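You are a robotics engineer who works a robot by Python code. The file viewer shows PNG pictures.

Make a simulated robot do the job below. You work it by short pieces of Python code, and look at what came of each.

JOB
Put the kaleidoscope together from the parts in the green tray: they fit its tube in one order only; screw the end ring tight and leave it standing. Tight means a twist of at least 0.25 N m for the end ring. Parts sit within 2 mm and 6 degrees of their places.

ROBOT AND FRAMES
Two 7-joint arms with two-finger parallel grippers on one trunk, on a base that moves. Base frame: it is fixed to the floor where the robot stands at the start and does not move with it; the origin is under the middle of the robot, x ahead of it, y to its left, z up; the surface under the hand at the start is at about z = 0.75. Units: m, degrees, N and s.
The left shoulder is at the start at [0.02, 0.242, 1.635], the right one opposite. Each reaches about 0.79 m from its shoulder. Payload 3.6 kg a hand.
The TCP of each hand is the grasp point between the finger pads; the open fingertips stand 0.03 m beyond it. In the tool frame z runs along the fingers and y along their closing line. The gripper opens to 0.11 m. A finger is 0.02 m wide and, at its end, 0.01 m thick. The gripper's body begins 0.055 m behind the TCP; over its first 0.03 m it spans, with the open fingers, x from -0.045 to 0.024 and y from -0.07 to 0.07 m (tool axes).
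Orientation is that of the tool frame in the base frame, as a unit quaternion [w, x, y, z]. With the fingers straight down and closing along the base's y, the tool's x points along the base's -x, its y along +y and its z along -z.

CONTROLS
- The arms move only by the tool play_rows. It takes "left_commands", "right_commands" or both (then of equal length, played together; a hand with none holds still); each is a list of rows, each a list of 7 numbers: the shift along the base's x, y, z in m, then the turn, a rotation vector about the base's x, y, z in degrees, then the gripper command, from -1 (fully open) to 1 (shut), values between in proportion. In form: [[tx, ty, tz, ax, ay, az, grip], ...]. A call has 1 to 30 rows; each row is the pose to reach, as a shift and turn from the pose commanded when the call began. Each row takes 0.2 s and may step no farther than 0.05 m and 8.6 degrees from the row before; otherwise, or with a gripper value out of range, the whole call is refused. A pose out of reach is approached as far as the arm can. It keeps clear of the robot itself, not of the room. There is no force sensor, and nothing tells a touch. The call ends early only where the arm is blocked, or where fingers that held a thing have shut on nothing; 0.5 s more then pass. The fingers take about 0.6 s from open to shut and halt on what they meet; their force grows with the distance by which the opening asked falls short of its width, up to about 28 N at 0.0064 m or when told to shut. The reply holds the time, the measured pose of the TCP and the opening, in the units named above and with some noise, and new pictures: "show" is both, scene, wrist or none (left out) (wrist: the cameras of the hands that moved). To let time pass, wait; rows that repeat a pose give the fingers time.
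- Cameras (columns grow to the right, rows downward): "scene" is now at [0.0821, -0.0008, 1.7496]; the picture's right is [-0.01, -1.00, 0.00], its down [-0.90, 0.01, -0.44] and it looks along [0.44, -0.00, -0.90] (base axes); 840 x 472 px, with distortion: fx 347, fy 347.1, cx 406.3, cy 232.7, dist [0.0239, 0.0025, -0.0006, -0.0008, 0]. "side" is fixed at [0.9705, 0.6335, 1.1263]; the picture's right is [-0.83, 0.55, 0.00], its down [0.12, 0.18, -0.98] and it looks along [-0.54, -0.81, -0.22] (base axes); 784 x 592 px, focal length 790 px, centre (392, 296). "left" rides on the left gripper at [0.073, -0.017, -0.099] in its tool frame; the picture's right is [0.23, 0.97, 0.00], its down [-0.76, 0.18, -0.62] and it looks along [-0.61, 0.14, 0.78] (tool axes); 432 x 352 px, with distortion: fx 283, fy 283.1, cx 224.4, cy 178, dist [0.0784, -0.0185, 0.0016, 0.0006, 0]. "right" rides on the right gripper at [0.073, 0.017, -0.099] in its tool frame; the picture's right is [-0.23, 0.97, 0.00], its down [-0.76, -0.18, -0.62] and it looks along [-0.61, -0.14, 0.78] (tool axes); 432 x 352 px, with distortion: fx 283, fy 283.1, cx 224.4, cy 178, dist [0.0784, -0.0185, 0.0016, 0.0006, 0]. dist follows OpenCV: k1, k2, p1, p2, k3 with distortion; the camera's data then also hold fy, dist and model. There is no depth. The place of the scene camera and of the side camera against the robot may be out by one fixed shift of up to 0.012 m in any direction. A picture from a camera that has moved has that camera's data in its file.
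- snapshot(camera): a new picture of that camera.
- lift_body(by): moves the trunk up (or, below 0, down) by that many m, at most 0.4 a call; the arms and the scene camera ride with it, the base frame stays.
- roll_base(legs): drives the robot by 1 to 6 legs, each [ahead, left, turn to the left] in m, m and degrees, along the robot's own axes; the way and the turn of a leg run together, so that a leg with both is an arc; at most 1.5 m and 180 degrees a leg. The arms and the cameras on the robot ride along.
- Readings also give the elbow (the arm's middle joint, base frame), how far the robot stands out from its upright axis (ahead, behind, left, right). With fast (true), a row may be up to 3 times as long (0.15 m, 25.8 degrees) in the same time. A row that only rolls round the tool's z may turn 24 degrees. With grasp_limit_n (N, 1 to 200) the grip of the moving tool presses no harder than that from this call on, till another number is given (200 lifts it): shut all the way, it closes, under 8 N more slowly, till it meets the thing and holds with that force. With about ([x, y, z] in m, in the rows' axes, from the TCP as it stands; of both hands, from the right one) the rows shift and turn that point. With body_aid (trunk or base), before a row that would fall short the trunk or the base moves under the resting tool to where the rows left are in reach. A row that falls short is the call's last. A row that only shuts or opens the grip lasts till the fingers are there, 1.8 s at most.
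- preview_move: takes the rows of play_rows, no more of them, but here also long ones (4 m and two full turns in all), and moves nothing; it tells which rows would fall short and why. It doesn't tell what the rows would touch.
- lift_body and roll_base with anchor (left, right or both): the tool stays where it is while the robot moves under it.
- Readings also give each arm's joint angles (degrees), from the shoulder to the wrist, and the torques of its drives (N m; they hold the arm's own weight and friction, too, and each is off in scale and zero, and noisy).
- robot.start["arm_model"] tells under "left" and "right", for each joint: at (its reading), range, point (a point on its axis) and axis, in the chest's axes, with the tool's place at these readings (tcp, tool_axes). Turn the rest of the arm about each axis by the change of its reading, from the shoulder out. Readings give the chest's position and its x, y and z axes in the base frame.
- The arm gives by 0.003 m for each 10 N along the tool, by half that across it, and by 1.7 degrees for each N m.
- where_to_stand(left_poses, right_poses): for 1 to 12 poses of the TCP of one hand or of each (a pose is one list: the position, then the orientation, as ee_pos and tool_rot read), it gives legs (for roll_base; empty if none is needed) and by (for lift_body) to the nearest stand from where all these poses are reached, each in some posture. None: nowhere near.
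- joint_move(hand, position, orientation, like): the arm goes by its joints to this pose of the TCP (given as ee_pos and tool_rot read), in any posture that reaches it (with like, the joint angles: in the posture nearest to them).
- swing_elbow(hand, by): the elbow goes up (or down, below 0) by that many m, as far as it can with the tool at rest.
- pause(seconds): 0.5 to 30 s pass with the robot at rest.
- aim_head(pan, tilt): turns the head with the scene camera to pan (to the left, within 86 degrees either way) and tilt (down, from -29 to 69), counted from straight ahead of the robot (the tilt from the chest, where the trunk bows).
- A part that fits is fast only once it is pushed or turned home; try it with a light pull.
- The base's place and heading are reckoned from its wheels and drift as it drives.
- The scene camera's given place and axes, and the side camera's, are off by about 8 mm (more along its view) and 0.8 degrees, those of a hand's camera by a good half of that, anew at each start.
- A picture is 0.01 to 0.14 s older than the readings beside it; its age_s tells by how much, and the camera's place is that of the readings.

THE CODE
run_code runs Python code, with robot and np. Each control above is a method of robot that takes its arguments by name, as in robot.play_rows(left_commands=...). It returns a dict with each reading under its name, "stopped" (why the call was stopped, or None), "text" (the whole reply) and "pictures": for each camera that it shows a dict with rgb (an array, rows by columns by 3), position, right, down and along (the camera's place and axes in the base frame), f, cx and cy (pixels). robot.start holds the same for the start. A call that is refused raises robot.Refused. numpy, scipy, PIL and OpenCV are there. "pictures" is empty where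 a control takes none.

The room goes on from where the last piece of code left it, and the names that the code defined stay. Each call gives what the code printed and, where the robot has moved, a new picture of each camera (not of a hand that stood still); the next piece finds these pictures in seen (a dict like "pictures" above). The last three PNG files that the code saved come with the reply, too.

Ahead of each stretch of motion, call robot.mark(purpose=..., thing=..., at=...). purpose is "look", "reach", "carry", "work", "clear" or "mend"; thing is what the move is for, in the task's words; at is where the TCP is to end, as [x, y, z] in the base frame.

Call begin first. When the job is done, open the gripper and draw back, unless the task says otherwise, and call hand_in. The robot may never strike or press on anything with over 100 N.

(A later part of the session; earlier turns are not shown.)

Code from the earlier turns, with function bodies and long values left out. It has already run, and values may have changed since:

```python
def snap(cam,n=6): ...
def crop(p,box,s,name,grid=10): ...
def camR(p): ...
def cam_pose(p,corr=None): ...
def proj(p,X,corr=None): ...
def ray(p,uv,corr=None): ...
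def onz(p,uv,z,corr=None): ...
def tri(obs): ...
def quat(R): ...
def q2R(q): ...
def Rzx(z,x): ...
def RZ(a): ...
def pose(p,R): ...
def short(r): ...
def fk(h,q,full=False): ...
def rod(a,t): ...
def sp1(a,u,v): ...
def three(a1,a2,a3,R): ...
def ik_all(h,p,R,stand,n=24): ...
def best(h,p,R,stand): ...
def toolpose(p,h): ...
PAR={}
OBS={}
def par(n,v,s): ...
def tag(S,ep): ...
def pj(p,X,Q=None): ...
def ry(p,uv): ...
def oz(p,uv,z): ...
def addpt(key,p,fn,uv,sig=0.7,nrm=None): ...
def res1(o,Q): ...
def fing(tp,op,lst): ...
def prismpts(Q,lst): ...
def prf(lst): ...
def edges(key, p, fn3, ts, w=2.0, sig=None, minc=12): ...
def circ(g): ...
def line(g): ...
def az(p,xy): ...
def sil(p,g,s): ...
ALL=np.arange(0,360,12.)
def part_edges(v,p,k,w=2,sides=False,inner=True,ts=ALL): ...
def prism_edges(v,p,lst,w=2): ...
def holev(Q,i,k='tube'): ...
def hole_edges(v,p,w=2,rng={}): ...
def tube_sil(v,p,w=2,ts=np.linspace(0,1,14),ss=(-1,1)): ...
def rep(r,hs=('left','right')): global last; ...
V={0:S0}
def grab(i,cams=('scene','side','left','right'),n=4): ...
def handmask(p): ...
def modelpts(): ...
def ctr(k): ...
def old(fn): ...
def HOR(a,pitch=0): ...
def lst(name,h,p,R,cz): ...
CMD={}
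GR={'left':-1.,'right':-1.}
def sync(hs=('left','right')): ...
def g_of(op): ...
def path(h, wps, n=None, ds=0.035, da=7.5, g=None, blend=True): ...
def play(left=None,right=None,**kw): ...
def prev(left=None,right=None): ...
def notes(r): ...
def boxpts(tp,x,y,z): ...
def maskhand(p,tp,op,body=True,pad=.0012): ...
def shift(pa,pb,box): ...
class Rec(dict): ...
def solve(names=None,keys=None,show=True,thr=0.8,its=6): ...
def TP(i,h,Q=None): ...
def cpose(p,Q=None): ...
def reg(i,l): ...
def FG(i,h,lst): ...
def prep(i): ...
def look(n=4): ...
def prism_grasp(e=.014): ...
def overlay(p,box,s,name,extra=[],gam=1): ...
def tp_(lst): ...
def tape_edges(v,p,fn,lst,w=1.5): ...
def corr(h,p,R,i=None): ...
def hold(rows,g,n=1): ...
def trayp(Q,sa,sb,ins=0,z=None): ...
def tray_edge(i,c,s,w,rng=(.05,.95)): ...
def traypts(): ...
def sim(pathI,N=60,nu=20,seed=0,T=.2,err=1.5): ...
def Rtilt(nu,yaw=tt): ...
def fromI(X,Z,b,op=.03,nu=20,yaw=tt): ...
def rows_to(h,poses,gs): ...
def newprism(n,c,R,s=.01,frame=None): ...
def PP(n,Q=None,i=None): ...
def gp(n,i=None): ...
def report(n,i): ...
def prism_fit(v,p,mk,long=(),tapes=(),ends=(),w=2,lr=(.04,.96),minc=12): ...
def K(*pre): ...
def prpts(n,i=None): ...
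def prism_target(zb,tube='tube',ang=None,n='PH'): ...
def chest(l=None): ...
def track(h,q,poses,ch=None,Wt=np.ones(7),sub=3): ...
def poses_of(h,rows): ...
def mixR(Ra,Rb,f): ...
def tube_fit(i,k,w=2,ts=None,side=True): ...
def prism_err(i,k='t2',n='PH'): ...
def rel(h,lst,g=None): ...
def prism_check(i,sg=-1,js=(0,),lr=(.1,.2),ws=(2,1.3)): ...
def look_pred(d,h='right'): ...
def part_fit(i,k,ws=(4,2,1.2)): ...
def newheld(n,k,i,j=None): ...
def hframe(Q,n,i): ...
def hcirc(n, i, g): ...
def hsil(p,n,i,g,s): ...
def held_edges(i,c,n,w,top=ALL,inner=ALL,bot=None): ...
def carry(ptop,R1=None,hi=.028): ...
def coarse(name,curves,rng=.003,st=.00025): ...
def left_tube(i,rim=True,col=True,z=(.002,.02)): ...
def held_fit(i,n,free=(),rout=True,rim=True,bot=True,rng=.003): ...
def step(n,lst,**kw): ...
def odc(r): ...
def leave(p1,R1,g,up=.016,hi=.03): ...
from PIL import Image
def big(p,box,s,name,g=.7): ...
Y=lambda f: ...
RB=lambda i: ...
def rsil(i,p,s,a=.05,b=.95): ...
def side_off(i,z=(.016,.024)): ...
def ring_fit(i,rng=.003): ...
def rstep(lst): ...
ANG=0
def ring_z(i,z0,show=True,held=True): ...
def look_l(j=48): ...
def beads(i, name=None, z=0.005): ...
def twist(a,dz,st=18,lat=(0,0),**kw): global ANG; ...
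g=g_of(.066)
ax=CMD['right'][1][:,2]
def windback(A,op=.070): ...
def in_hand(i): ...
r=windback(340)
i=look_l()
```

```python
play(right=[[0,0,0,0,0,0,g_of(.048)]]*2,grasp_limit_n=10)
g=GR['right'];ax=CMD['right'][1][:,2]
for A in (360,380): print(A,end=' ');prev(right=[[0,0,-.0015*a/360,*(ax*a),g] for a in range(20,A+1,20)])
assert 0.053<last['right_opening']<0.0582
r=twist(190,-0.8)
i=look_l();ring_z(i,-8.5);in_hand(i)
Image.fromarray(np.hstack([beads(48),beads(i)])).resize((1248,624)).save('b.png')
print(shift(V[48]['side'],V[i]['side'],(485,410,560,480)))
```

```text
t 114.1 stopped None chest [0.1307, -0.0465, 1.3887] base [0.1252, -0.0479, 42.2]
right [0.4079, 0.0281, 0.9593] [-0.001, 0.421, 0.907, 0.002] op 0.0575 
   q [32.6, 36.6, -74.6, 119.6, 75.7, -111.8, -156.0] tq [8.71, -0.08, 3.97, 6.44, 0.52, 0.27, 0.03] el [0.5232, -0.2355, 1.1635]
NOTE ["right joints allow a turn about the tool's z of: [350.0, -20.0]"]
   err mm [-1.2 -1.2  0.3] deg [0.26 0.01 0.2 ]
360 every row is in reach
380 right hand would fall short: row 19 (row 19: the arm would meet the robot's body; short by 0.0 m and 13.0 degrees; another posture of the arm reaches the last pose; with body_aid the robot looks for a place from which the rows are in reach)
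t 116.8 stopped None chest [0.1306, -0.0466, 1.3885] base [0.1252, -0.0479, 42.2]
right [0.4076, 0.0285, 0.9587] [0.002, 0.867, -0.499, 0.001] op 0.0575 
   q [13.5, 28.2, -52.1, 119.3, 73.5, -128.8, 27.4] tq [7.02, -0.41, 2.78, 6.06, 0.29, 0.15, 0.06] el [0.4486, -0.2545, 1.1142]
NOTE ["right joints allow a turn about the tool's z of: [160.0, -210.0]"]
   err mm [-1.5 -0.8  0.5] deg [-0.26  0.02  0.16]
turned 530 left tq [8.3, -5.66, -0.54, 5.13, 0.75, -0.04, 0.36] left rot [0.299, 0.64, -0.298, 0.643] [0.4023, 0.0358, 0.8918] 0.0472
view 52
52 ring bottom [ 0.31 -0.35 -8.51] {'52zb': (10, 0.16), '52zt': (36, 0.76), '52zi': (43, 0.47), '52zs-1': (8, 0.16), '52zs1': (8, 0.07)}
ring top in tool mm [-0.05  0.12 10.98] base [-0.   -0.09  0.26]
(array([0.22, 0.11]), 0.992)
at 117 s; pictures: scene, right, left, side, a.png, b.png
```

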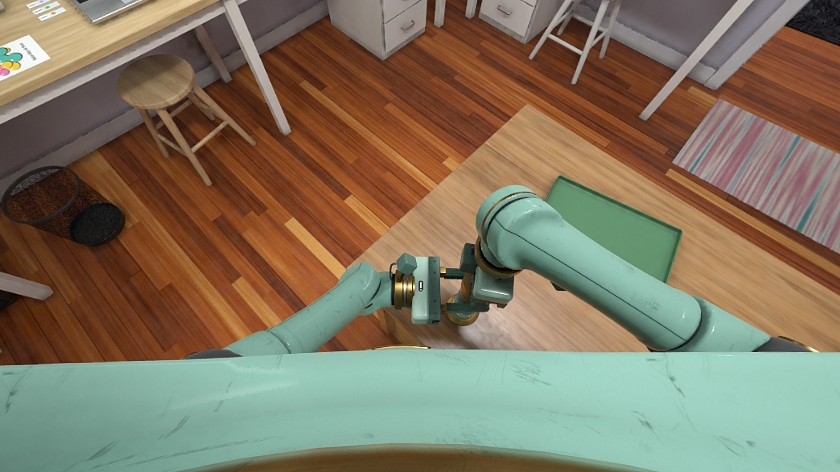

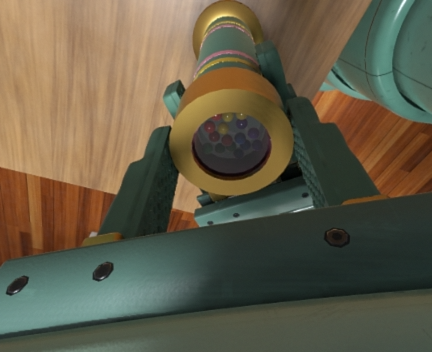

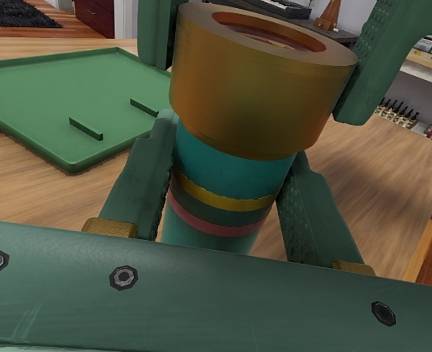

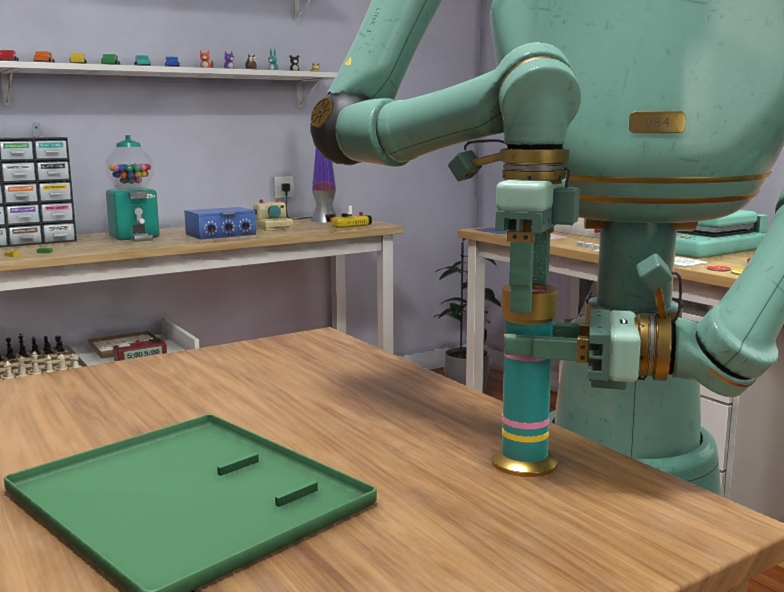

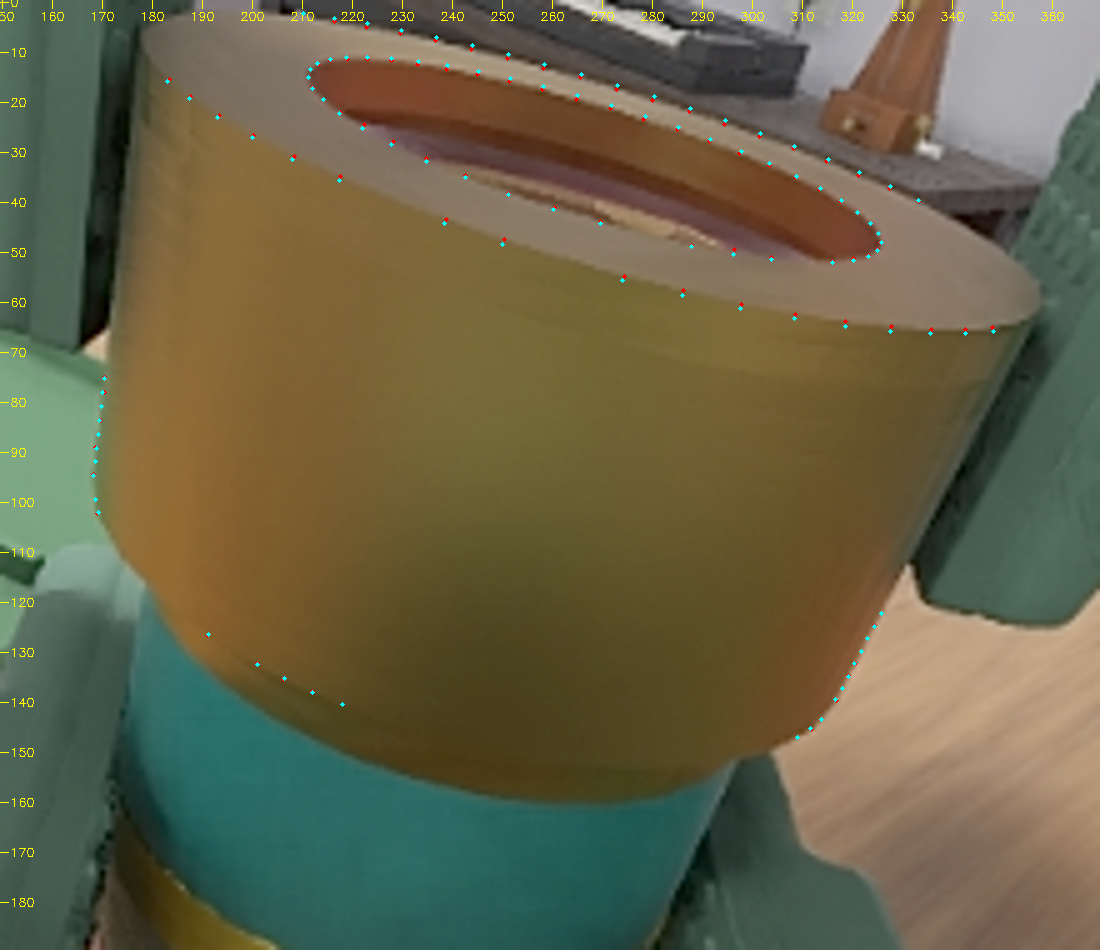

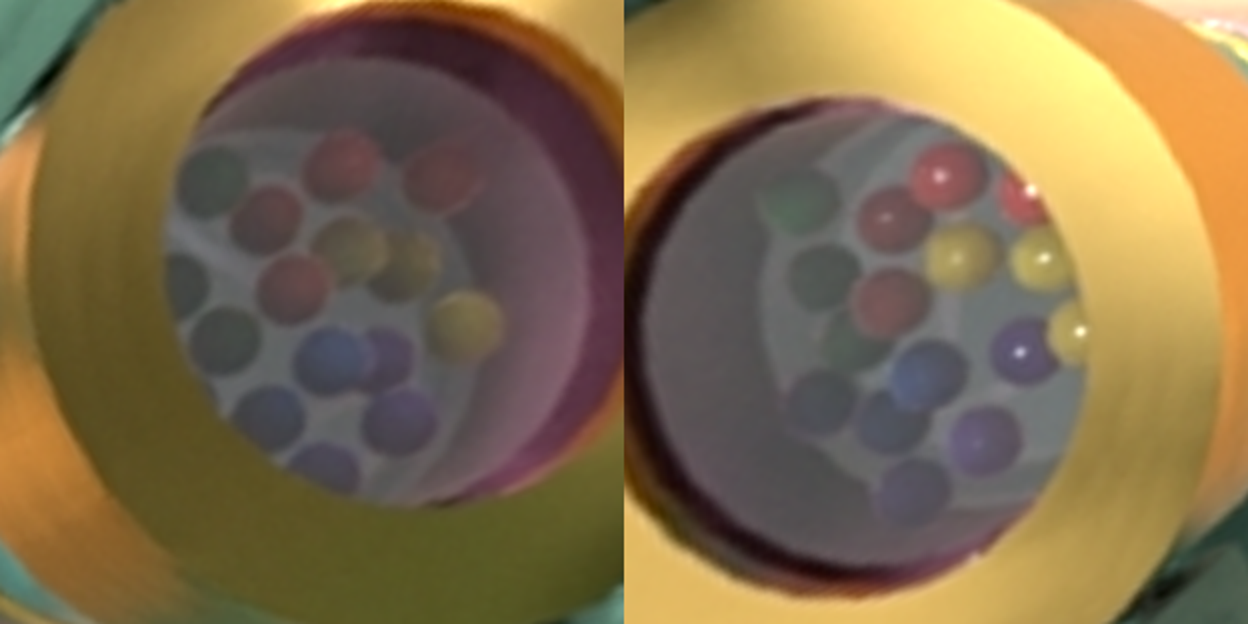

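```python
g=GR['right'];ax=CMD['right'][1][:,2]
prev(right=[[0,0,-.0015*a/360,*(ax*a),g] for a in range(20,161,20)])
r=twist(155,-0.65)
i=look_l();ring_z(i,-9.15);in_hand(i)
Image.fromarray(np.hstack([beads(48),beads(i)])).resize((1248,624)).save('b.png')
print(shift(V[48]['side'],V[i]['side'],(485,410,560,480)))
```

```text
every row is in reach
t 119.1 stopped None chest [0.131, -0.0454, 1.3892] base [0.1252, -0.0479, 42.2]
right [0.4075, 0.0283, 0.9591] [-0.002, 0.301, 0.954, 0.0] op 0.0572 
   q [-9.3, -2.5, -20.2, 119.3, 49.3, -142.0, 150.0] tq [3.25, -2.42, -1.25, 6.55, 0.07, -0.24, 0.01] el [0.2665, -0.2137, 1.0758]
NOTE ["right joints allow a turn about the tool's z of: [0.0, -360.0]"]
   err mm [-1.6 -1.   1.6] deg [ 0.07  0.22 -0.02]
turned 685 left tq [7.93, -4.26, 0.14, 5.85, 0.75, 0.13, 0.26] left rot [0.298, 0.641, -0.298, 0.641] [0.402, 0.0354, 0.8925] 0.0472
view 53
53 ring bottom [ 0.34 -0.43 -9.2 ] {'53zb': (6, 0.18), '53zt': (32, 0.77), '53zi': (42, 0.47), '53zs-1': (4, 0.12), '53zs1': (8, 0.06)}
ring top in tool mm [-0.24  0.15 11.64] base [ 0.14  0.01 -0.4 ]
(array([-0.04, -0.05]), 0.897)
at 119 s; pictures: scene, right, left, side, a.png, b.png
```

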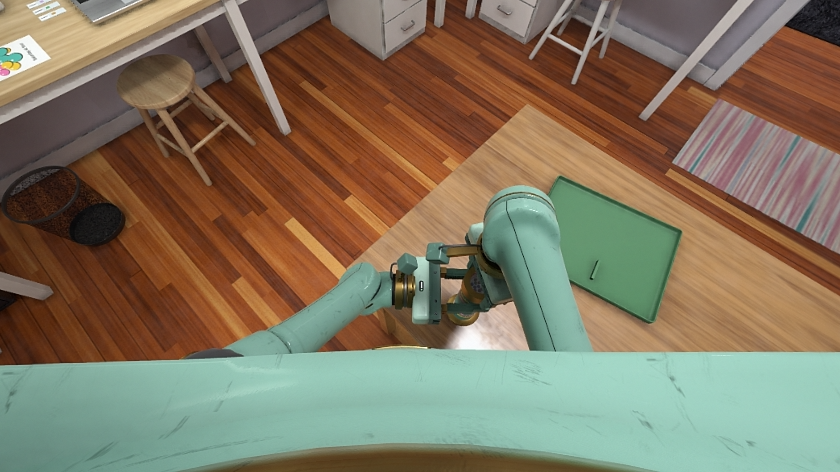

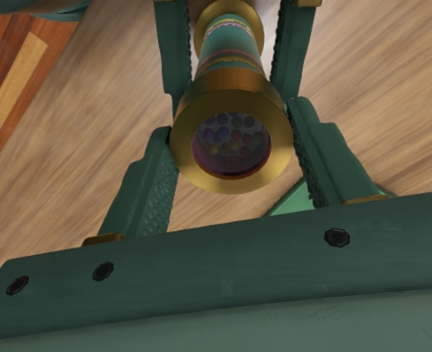

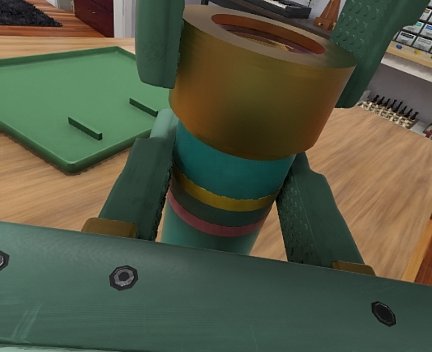

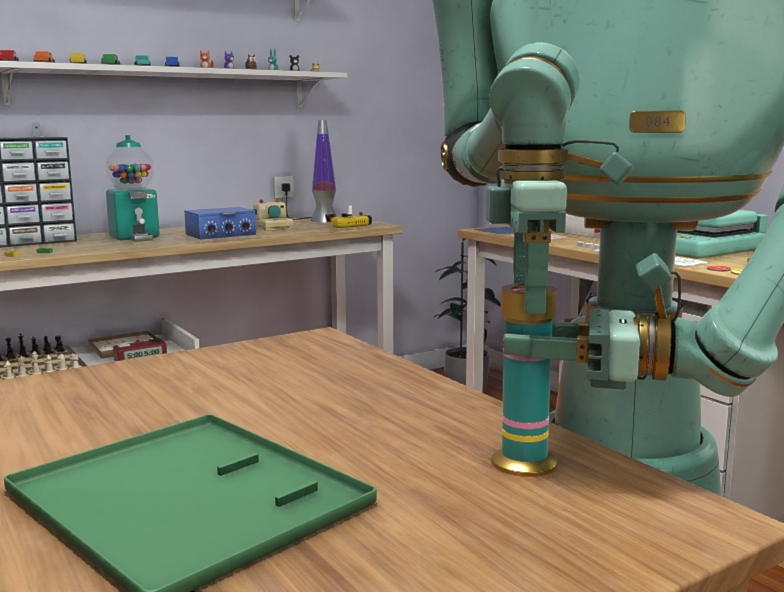

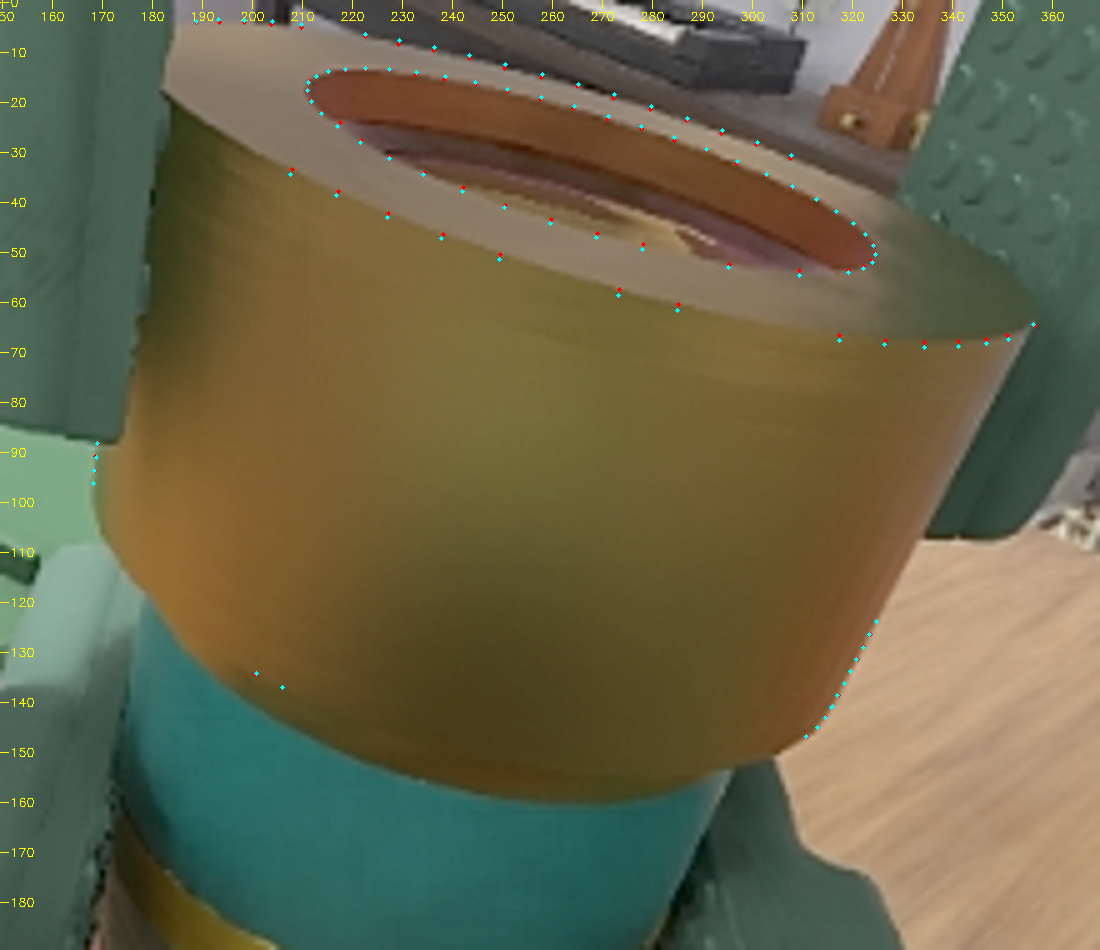

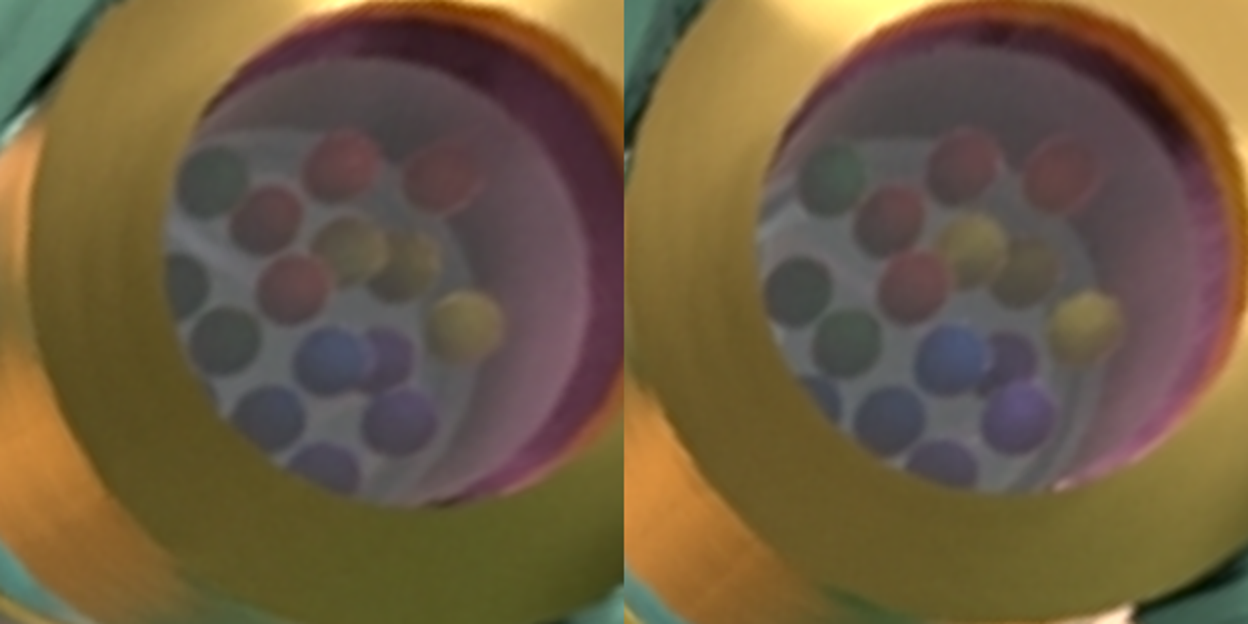

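```python
g=g_of(.07);ax=CMD['right'][1][:,2]
prev(right=[[0,0,0,*(-ax*a),g] for a in range(20,301,20)])
r=windback(300)
i=look_l();ring_z(i,-9.2);in_hand(i)
overlay(V[i]['right'],(140,30,320,210),5,'b.png',[],.7)
print(shift(V[48]['side'],V[i]['side'],(485,410,560,480)),r['left_joint torques'])
s=robot.snapshot(camera='right');print([k for k in s], s['text'][:600])
```

```text
every row is in reach
t 123.8 stopped None chest [0.1312, -0.044, 1.3891] base [0.1252, -0.0479, 42.2]
right [0.408, 0.0286, 0.9591] [-0.002, 0.735, 0.678, 0.002] op 0.0644 
   q [28.7, 35.8, -70.1, 119.6, 75.2, -114.5, -112.6] tq [8.34, 0.98, 3.91, 4.75, 0.04, 0.05, -0.02] el [0.5117, -0.242, 1.1517]
NOTE ["right joints allow a turn about the tool's z of: [300.0, -60.0]"]
   err mm [-1.1 -0.7  1.6] deg [ 0.32 -0.01  0.38]
view 54
54 ring bottom [ 0.32 -0.39 -9.18] {'54zb': (6, 0.27), '54zt': (37, 0.61), '54zi': (44, 0.47), '54zs-1': (8, 0.17)}
ring top in tool mm [ 0.13 -0.08 11.74] base [-0.13  0.27 -0.49]
(array([0.16, 0.18]), 0.975) [7.47, -5.1, -0.86, 5.9, 0.51, -0.16, 0.14]
['stopped', 'text', 'taken', 'pictures'] taken
at 124 s; pictures: scene, right, left, side, a.png, b.png
```

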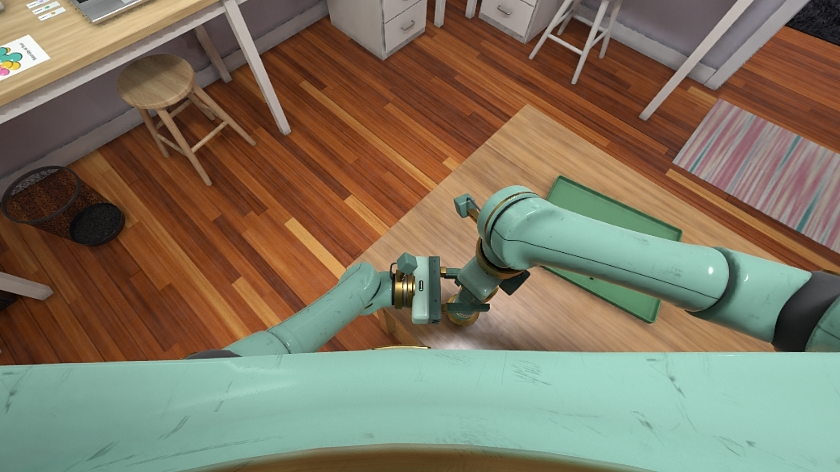

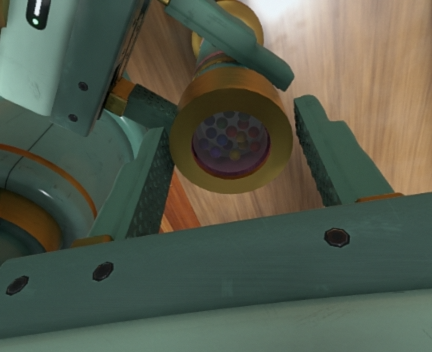

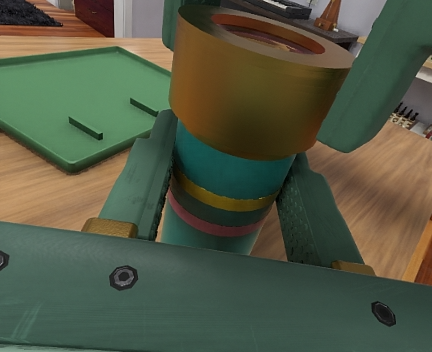

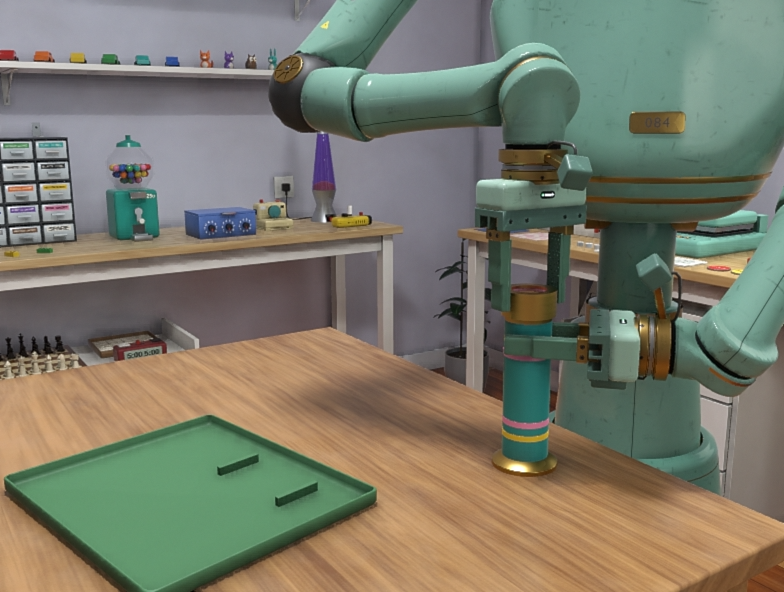

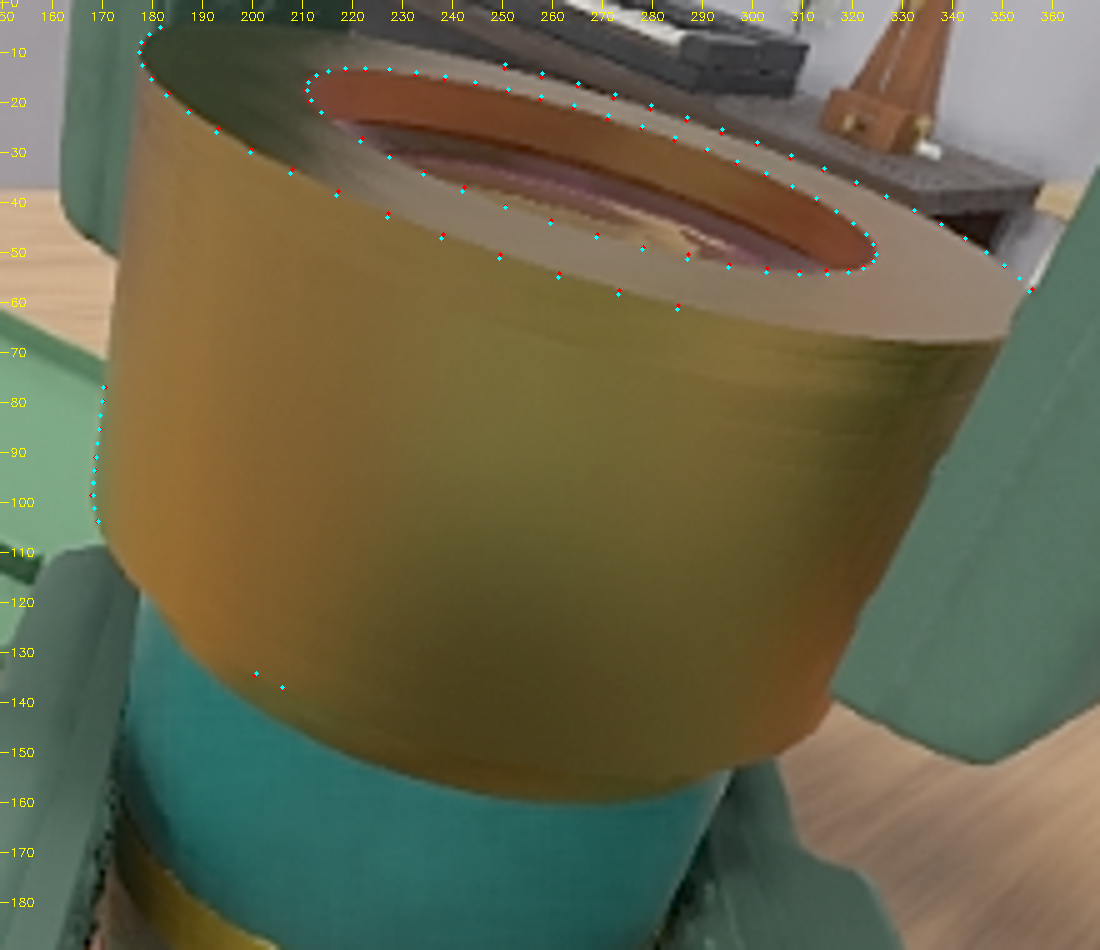

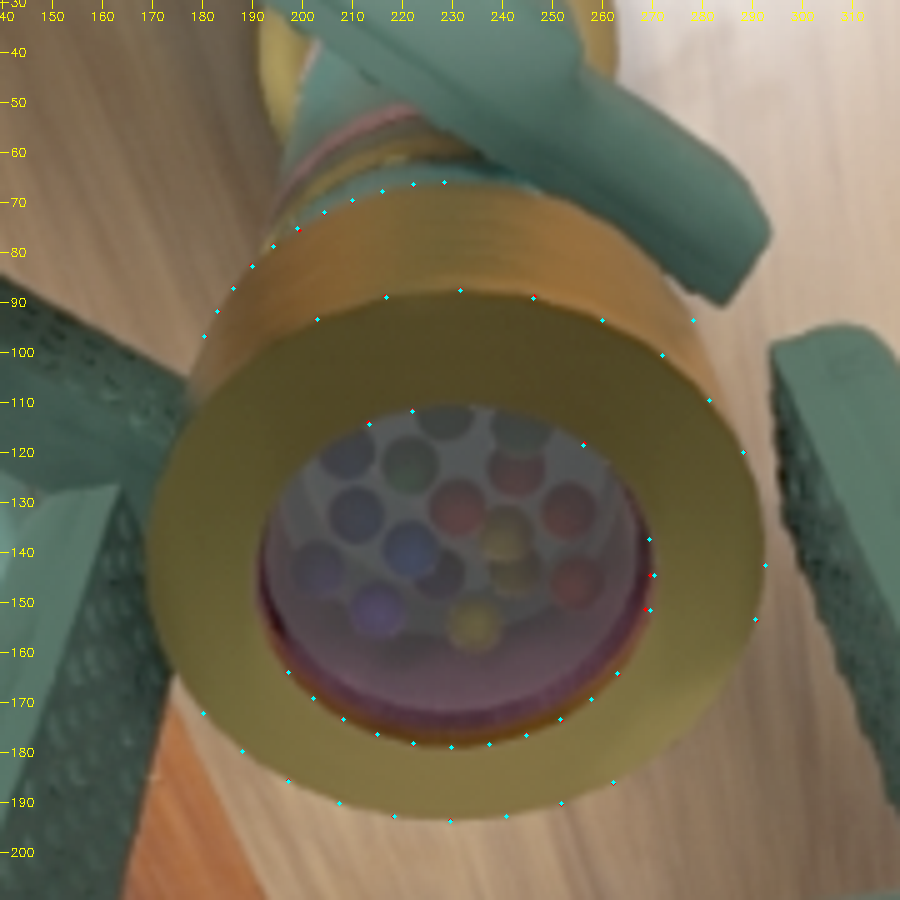

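```python
play(right=[[0,0,0,0,0,0,g_of(.048)]]*2,grasp_limit_n=10)
assert 0.053<last['right_opening']<0.0582
for a in (90,45,40,40):
    r=twist(a,-a*1.5/360,st=15)
    i=look_l();z=ring_z(i,max(-10.2,-6.24-ANG*1.55/360))
    if abs(r['right_joint torques'][6])>.14 or r['stopped']: break
in_hand(i)
Image.fromarray(np.hstack([beads(48),beads(i)])).resize((1248,624)).save('b.png')
print(shift(V[48]['side'],V[i]['side'],(485,410,560,480)))
```

```text
t 125.0 stopped None chest [0.1314, -0.044, 1.3891] base [0.1252, -0.0479, 42.2]
right [0.4077, 0.0283, 0.9586] [-0.002, 0.736, 0.677, 0.003] op 0.0575 
   q [28.7, 35.9, -70.2, 119.7, 75.0, -114.4, -112.5] tq [7.36, 0.43, 3.54, 5.77, 0.32, 0.1, 0.06] el [0.5117, -0.242, 1.1517]
NOTE ["right joints allow a turn about the tool's z of: [300.0, -60.0]"]
   err mm [-1.4 -1.   1.1] deg [ 0.4  -0.1   0.22]
t 126.8 stopped None chest [0.1313, -0.044, 1.3896] base [0.1252, -0.0479, 42.2]
right [0.4083, 0.0295, 0.9575] [-0.001, 0.999, -0.042, 0.0] op 0.0575 
   q [20.1, 32.4, -60.0, 119.3, 74.2, -121.8, -25.5] tq [7.56, 0.77, 4.11, 5.56, -0.18, -0.08, 0.07] el [0.4814, -0.2475, 1.1288]
NOTE ["right joints allow a turn about the tool's z of: [210.0, -150.0]"]
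   err mm [-0.8  0.2  0.3] deg [ 0.11 -0.    0.19]
turned 775 left tq [6.91, -4.62, -0.91, 5.25, 0.49, -0.44, 0.21] left rot [0.299, 0.641, -0.298, 0.64] [0.4022, 0.0356, 0.8914] 0.0472
view 55
55 ring bottom [ 0.39 -0.67 -9.56] {'55zb': (4, 0.24), '55zt': (23, 0.68), '55zi': (32, 0.39), '55zs1': (8, 0.06)}
t 127.7 stopped None chest [0.1311, -0.044, 1.3891] base [0.1252, -0.0478, 42.2]
right [0.4078, 0.0297, 0.9572] [0.0, 0.907, -0.422, 0.0] op 0.0574 
   q [14.3, 29.0, -53.1, 119.3, 73.3, -127.2, 17.3] tq [6.01, 0.91, 2.79, 5.57, -0.04, 0.04, -0.03] el [0.4542, -0.2543, 1.1148]
NOTE ["right joints allow a turn about the tool's z of: [170.0, -200.0]"]
   err mm [-1.3  0.4  0.2] deg [-0.   0.   0.1]
turned 820 left tq [7.05, -4.88, -0.92, 5.89, 0.6, -0.33, 0.27] left rot [0.298, 0.641, -0.298, 0.642] [0.4029, 0.035, 0.8932] 0.0472
view 56
56 ring bottom [ 0.33 -0.42 -9.77] {'56zb': (7, 0.18), '56zt': (31, 0.7), '56zi': (44, 0.44), '56zs-1': (8, 0.14), '56zs1': (8, 0.07)}
t 128.7 stopped None chest [0.1303, -0.0463, 1.3885] base [0.1252, -0.0479, 42.2]
right [0.408, 0.0295, 0.9571] [0.001, 0.709, -0.705, -0.001] op 0.0574 
   q [9.1, 25.1, -46.6, 119.1, 71.6, -131.6, 53.8] tq [5.26, 0.7, 2.27, 5.61, 0.03, -0.13, 0.05] el [0.4268, -0.2559, 1.1025]
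NOTE ["right joints allow a turn about the tool's z of: [130.0, -240.0]"]
   err mm [-1.1  0.2  0.3] deg [-0.    0.16  0.32]
turned 860 left tq [7.15, -5.48, -0.45, 5.95, 0.66, -0.2, 0.21] left rot [0.299, 0.641, -0.299, 0.641] [0.403, 0.0349, 0.8933] 0.0472
view 57
57 ring bottom [ 0.32 -0.39 -9.94] {'57zb': (6, 0.11), '57zt': (32, 0.56), '57zi': (42, 0.4), '57zs-1': (8, 0.11), '57zs1': (3, 0.27)}
t 129.6 stopped None chest [0.1306, -0.0463, 1.3884] base [0.1252, -0.0479, 42.2]
right [0.4082, 0.0294, 0.957] [-0.003, -0.423, 0.906, -0.001] op 0.0574 
   q [3.8, 19.8, -39.7, 119.0, 69.2, -136.8, 90.0] tq [5.68, -0.51, 2.17, 6.27, -0.16, 0.01, 0.05] el [0.3901, -0.2542, 1.0919]
NOTE ["right joints allow a turn about the tool's z of: [80.0, -280.0]"]
   err mm [-0.9  0.1  0.3] deg [-0.25  0.26  0.05]
turned 900 left tq [7.87, -5.28, -0.37, 5.13, 0.69, -0.35, 0.2] left rot [0.3, 0.641, -0.298, 0.641] [0.4032, 0.0349, 0.8933] 0.0472
view 58
58 ring bottom [-0.04 -0.08 -9.98] {'58zb': (6, 0.36), '58zt': (17, 0.47), '58zi': (23, 0.47), '58zs-1': (8, 0.13)}
ring top in tool mm [-0.08  0.13 11.35] base [-0.08 -0.   -0.1 ]
(array([0.17, 0.16]), 0.939)
at 130 s; pictures: scene, right, left, side, a.png, b.png
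```

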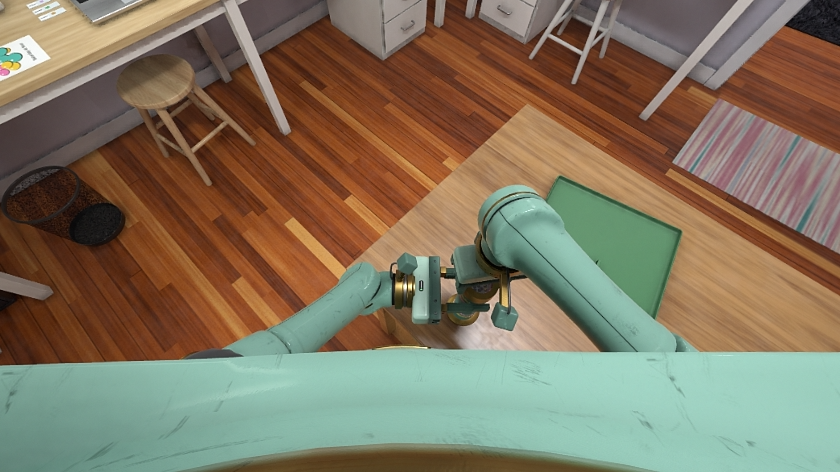

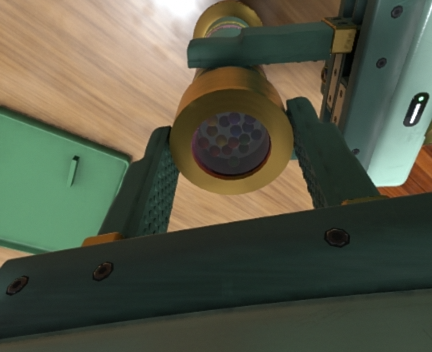

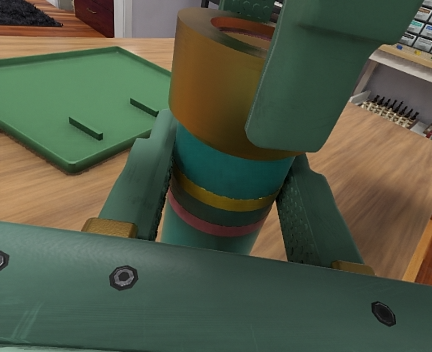

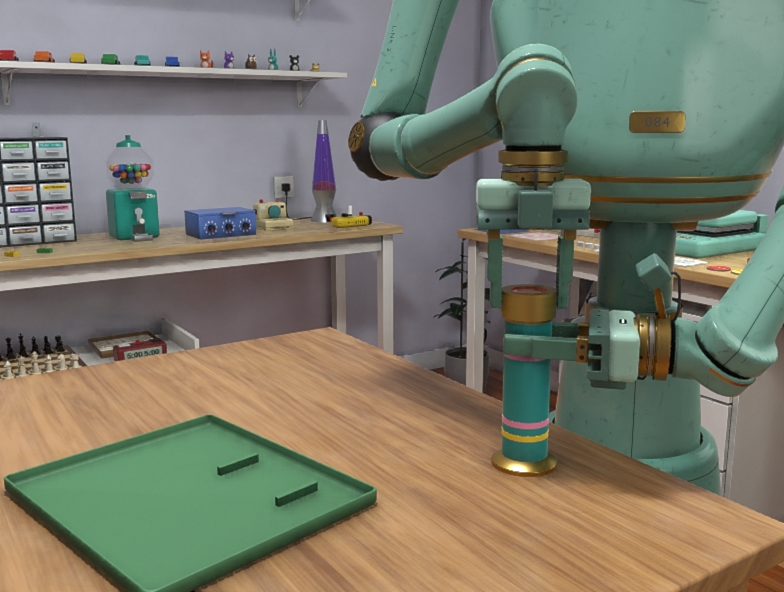

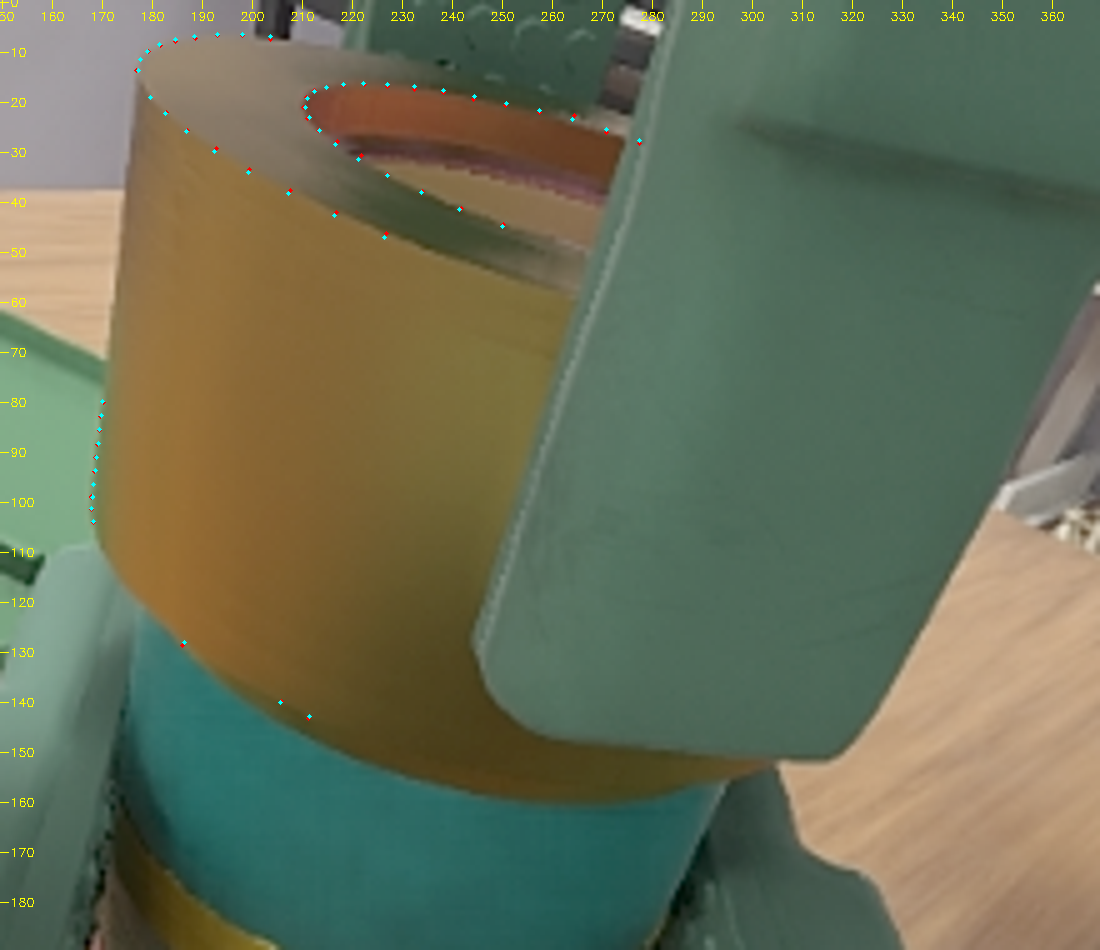

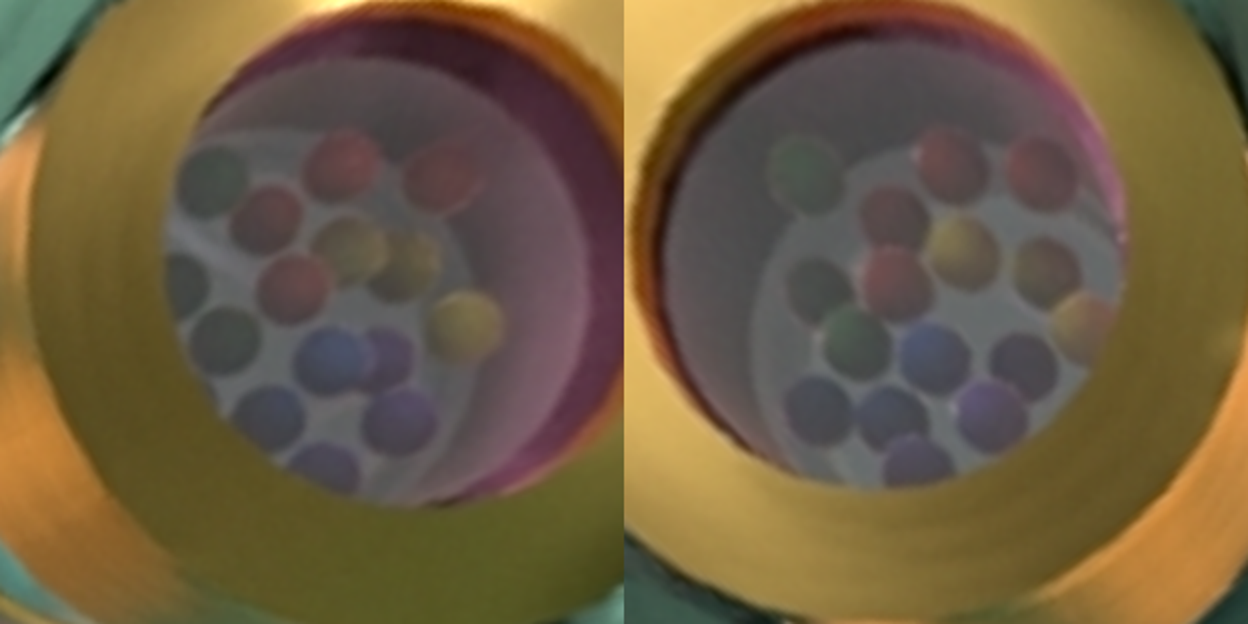

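```python
for a in (20,25,25):
    r=twist(a,-a*1.5/360,st=10)
    i=look_l();z=ring_z(i,max(-10.3,-6.24-ANG*1.55/360))
    if abs(r['right_joint torques'][6])>.13 or r['stopped']: break
in_hand(i)
Image.fromarray(np.hstack([beads(58),beads(i)])).resize((1248,624)).save('b.png')
print(shift(V[48]['side'],V[i]['side'],(485,410,560,480)))
```

```text
t 130.3 stopped None chest [0.1305, -0.0463, 1.3886] base [0.1252, -0.0479, 42.2]
right [0.4076, 0.0296, 0.9582] [-0.004, -0.262, 0.965, 0.0] op 0.0574 
   q [0.1, 14.9, -34.5, 118.8, 66.3, -139.9, 105.5] tq [5.04, -0.44, 1.53, 5.89, -0.2, 0.11, 0.1] el [0.3644, -0.2474, 1.0821]
NOTE ["right joints allow a turn about the tool's z of: [60.0, -300.0]"]
   err mm [-1.5  0.3  1.6] deg [-0.12  0.44  0.38]
turned 920 left tq [6.94, -5.44, -1.3, 5.91, 0.55, -0.49, 0.18] left rot [0.301, 0.64, -0.298, 0.641] [0.4032, 0.0353, 0.8932] 0.0472
view 59
59 ring bottom [  0.39  -0.49 -10.19] {'59zb': (9, 0.37), '59zt': (33, 0.48), '59zi': (17, 0.22), '59zs-1': (8, 0.15), '59zs1': (8, 0.09)}
t 131.2 stopped None chest [0.1303, -0.0462, 1.3886] base [0.1252, -0.0478, 42.2]
right [0.4062, 0.0286, 0.9569] [-0.001, -0.045, 0.999, 0.001] op 0.0574 
   q [-4.3, 8.7, -28.7, 119.2, 60.4, -141.6, 123.6] tq [3.45, -1.86, 0.35, 5.44, 0.09, -0.02, 0.08] el [0.3248, -0.2394, 1.0764]
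NOTE ["right joints allow a turn about the tool's z of: [40.0, -320.0]"]
   err mm [-2.9 -0.7  0.4] deg [0.11 0.12 0.16]
turned 945 left tq [7.7, -5.38, -0.44, 5.82, 0.65, -0.1, 0.3] left rot [0.299, 0.64, -0.299, 0.642] [0.4026, 0.0349, 0.8932] 0.0472
view 60
60 ring bottom [  0.31  -0.28 -10.16] {'60zb': (4, 0.17), '60zt': (18, 0.52), '60zi': (23, 0.45), '60zs1': (8, 0.1)}
t 132.1 stopped None chest [0.1304, -0.0464, 1.3887] base [0.1252, -0.0479, 42.2]
right [0.4085, 0.0284, 0.9565] [-0.001, 0.172, 0.985, 0.0] op 0.0573 
   q [-7.3, 2.2, -23.5, 119.0, 54.2, -142.2, 140.7] tq [3.55, -2.57, -0.07, 5.51, -0.11, 0.02, 0.1] el [0.2942, -0.2284, 1.0764]
NOTE ["right joints allow a turn about the tool's z of: [10.0, -350.0]"]
   err mm [-0.6 -0.9  0.1] deg [0.02 0.11 0.19]
turned 970 left tq [6.99, -5.03, -0.84, 6.08, 0.58, -0.41, 0.19] left rot [0.3, 0.641, -0.298, 0.641] [0.4031, 0.0351, 0.8933] 0.0472
view 61
61 ring bottom [  0.34  -0.5  -10.4 ] {'61zb': (4, 0.26), '61zt': (26, 0.74), '61zi': (43, 0.36), '61zs1': (8, 0.07)}
ring top in tool mm [-0.07  0.03 11.36] base [-0.07 -0.02 -0.12]
(array([0.02, 0.13]), 0.896)
at 132 s; pictures: scene, right, left, side, a.png, b.png
```

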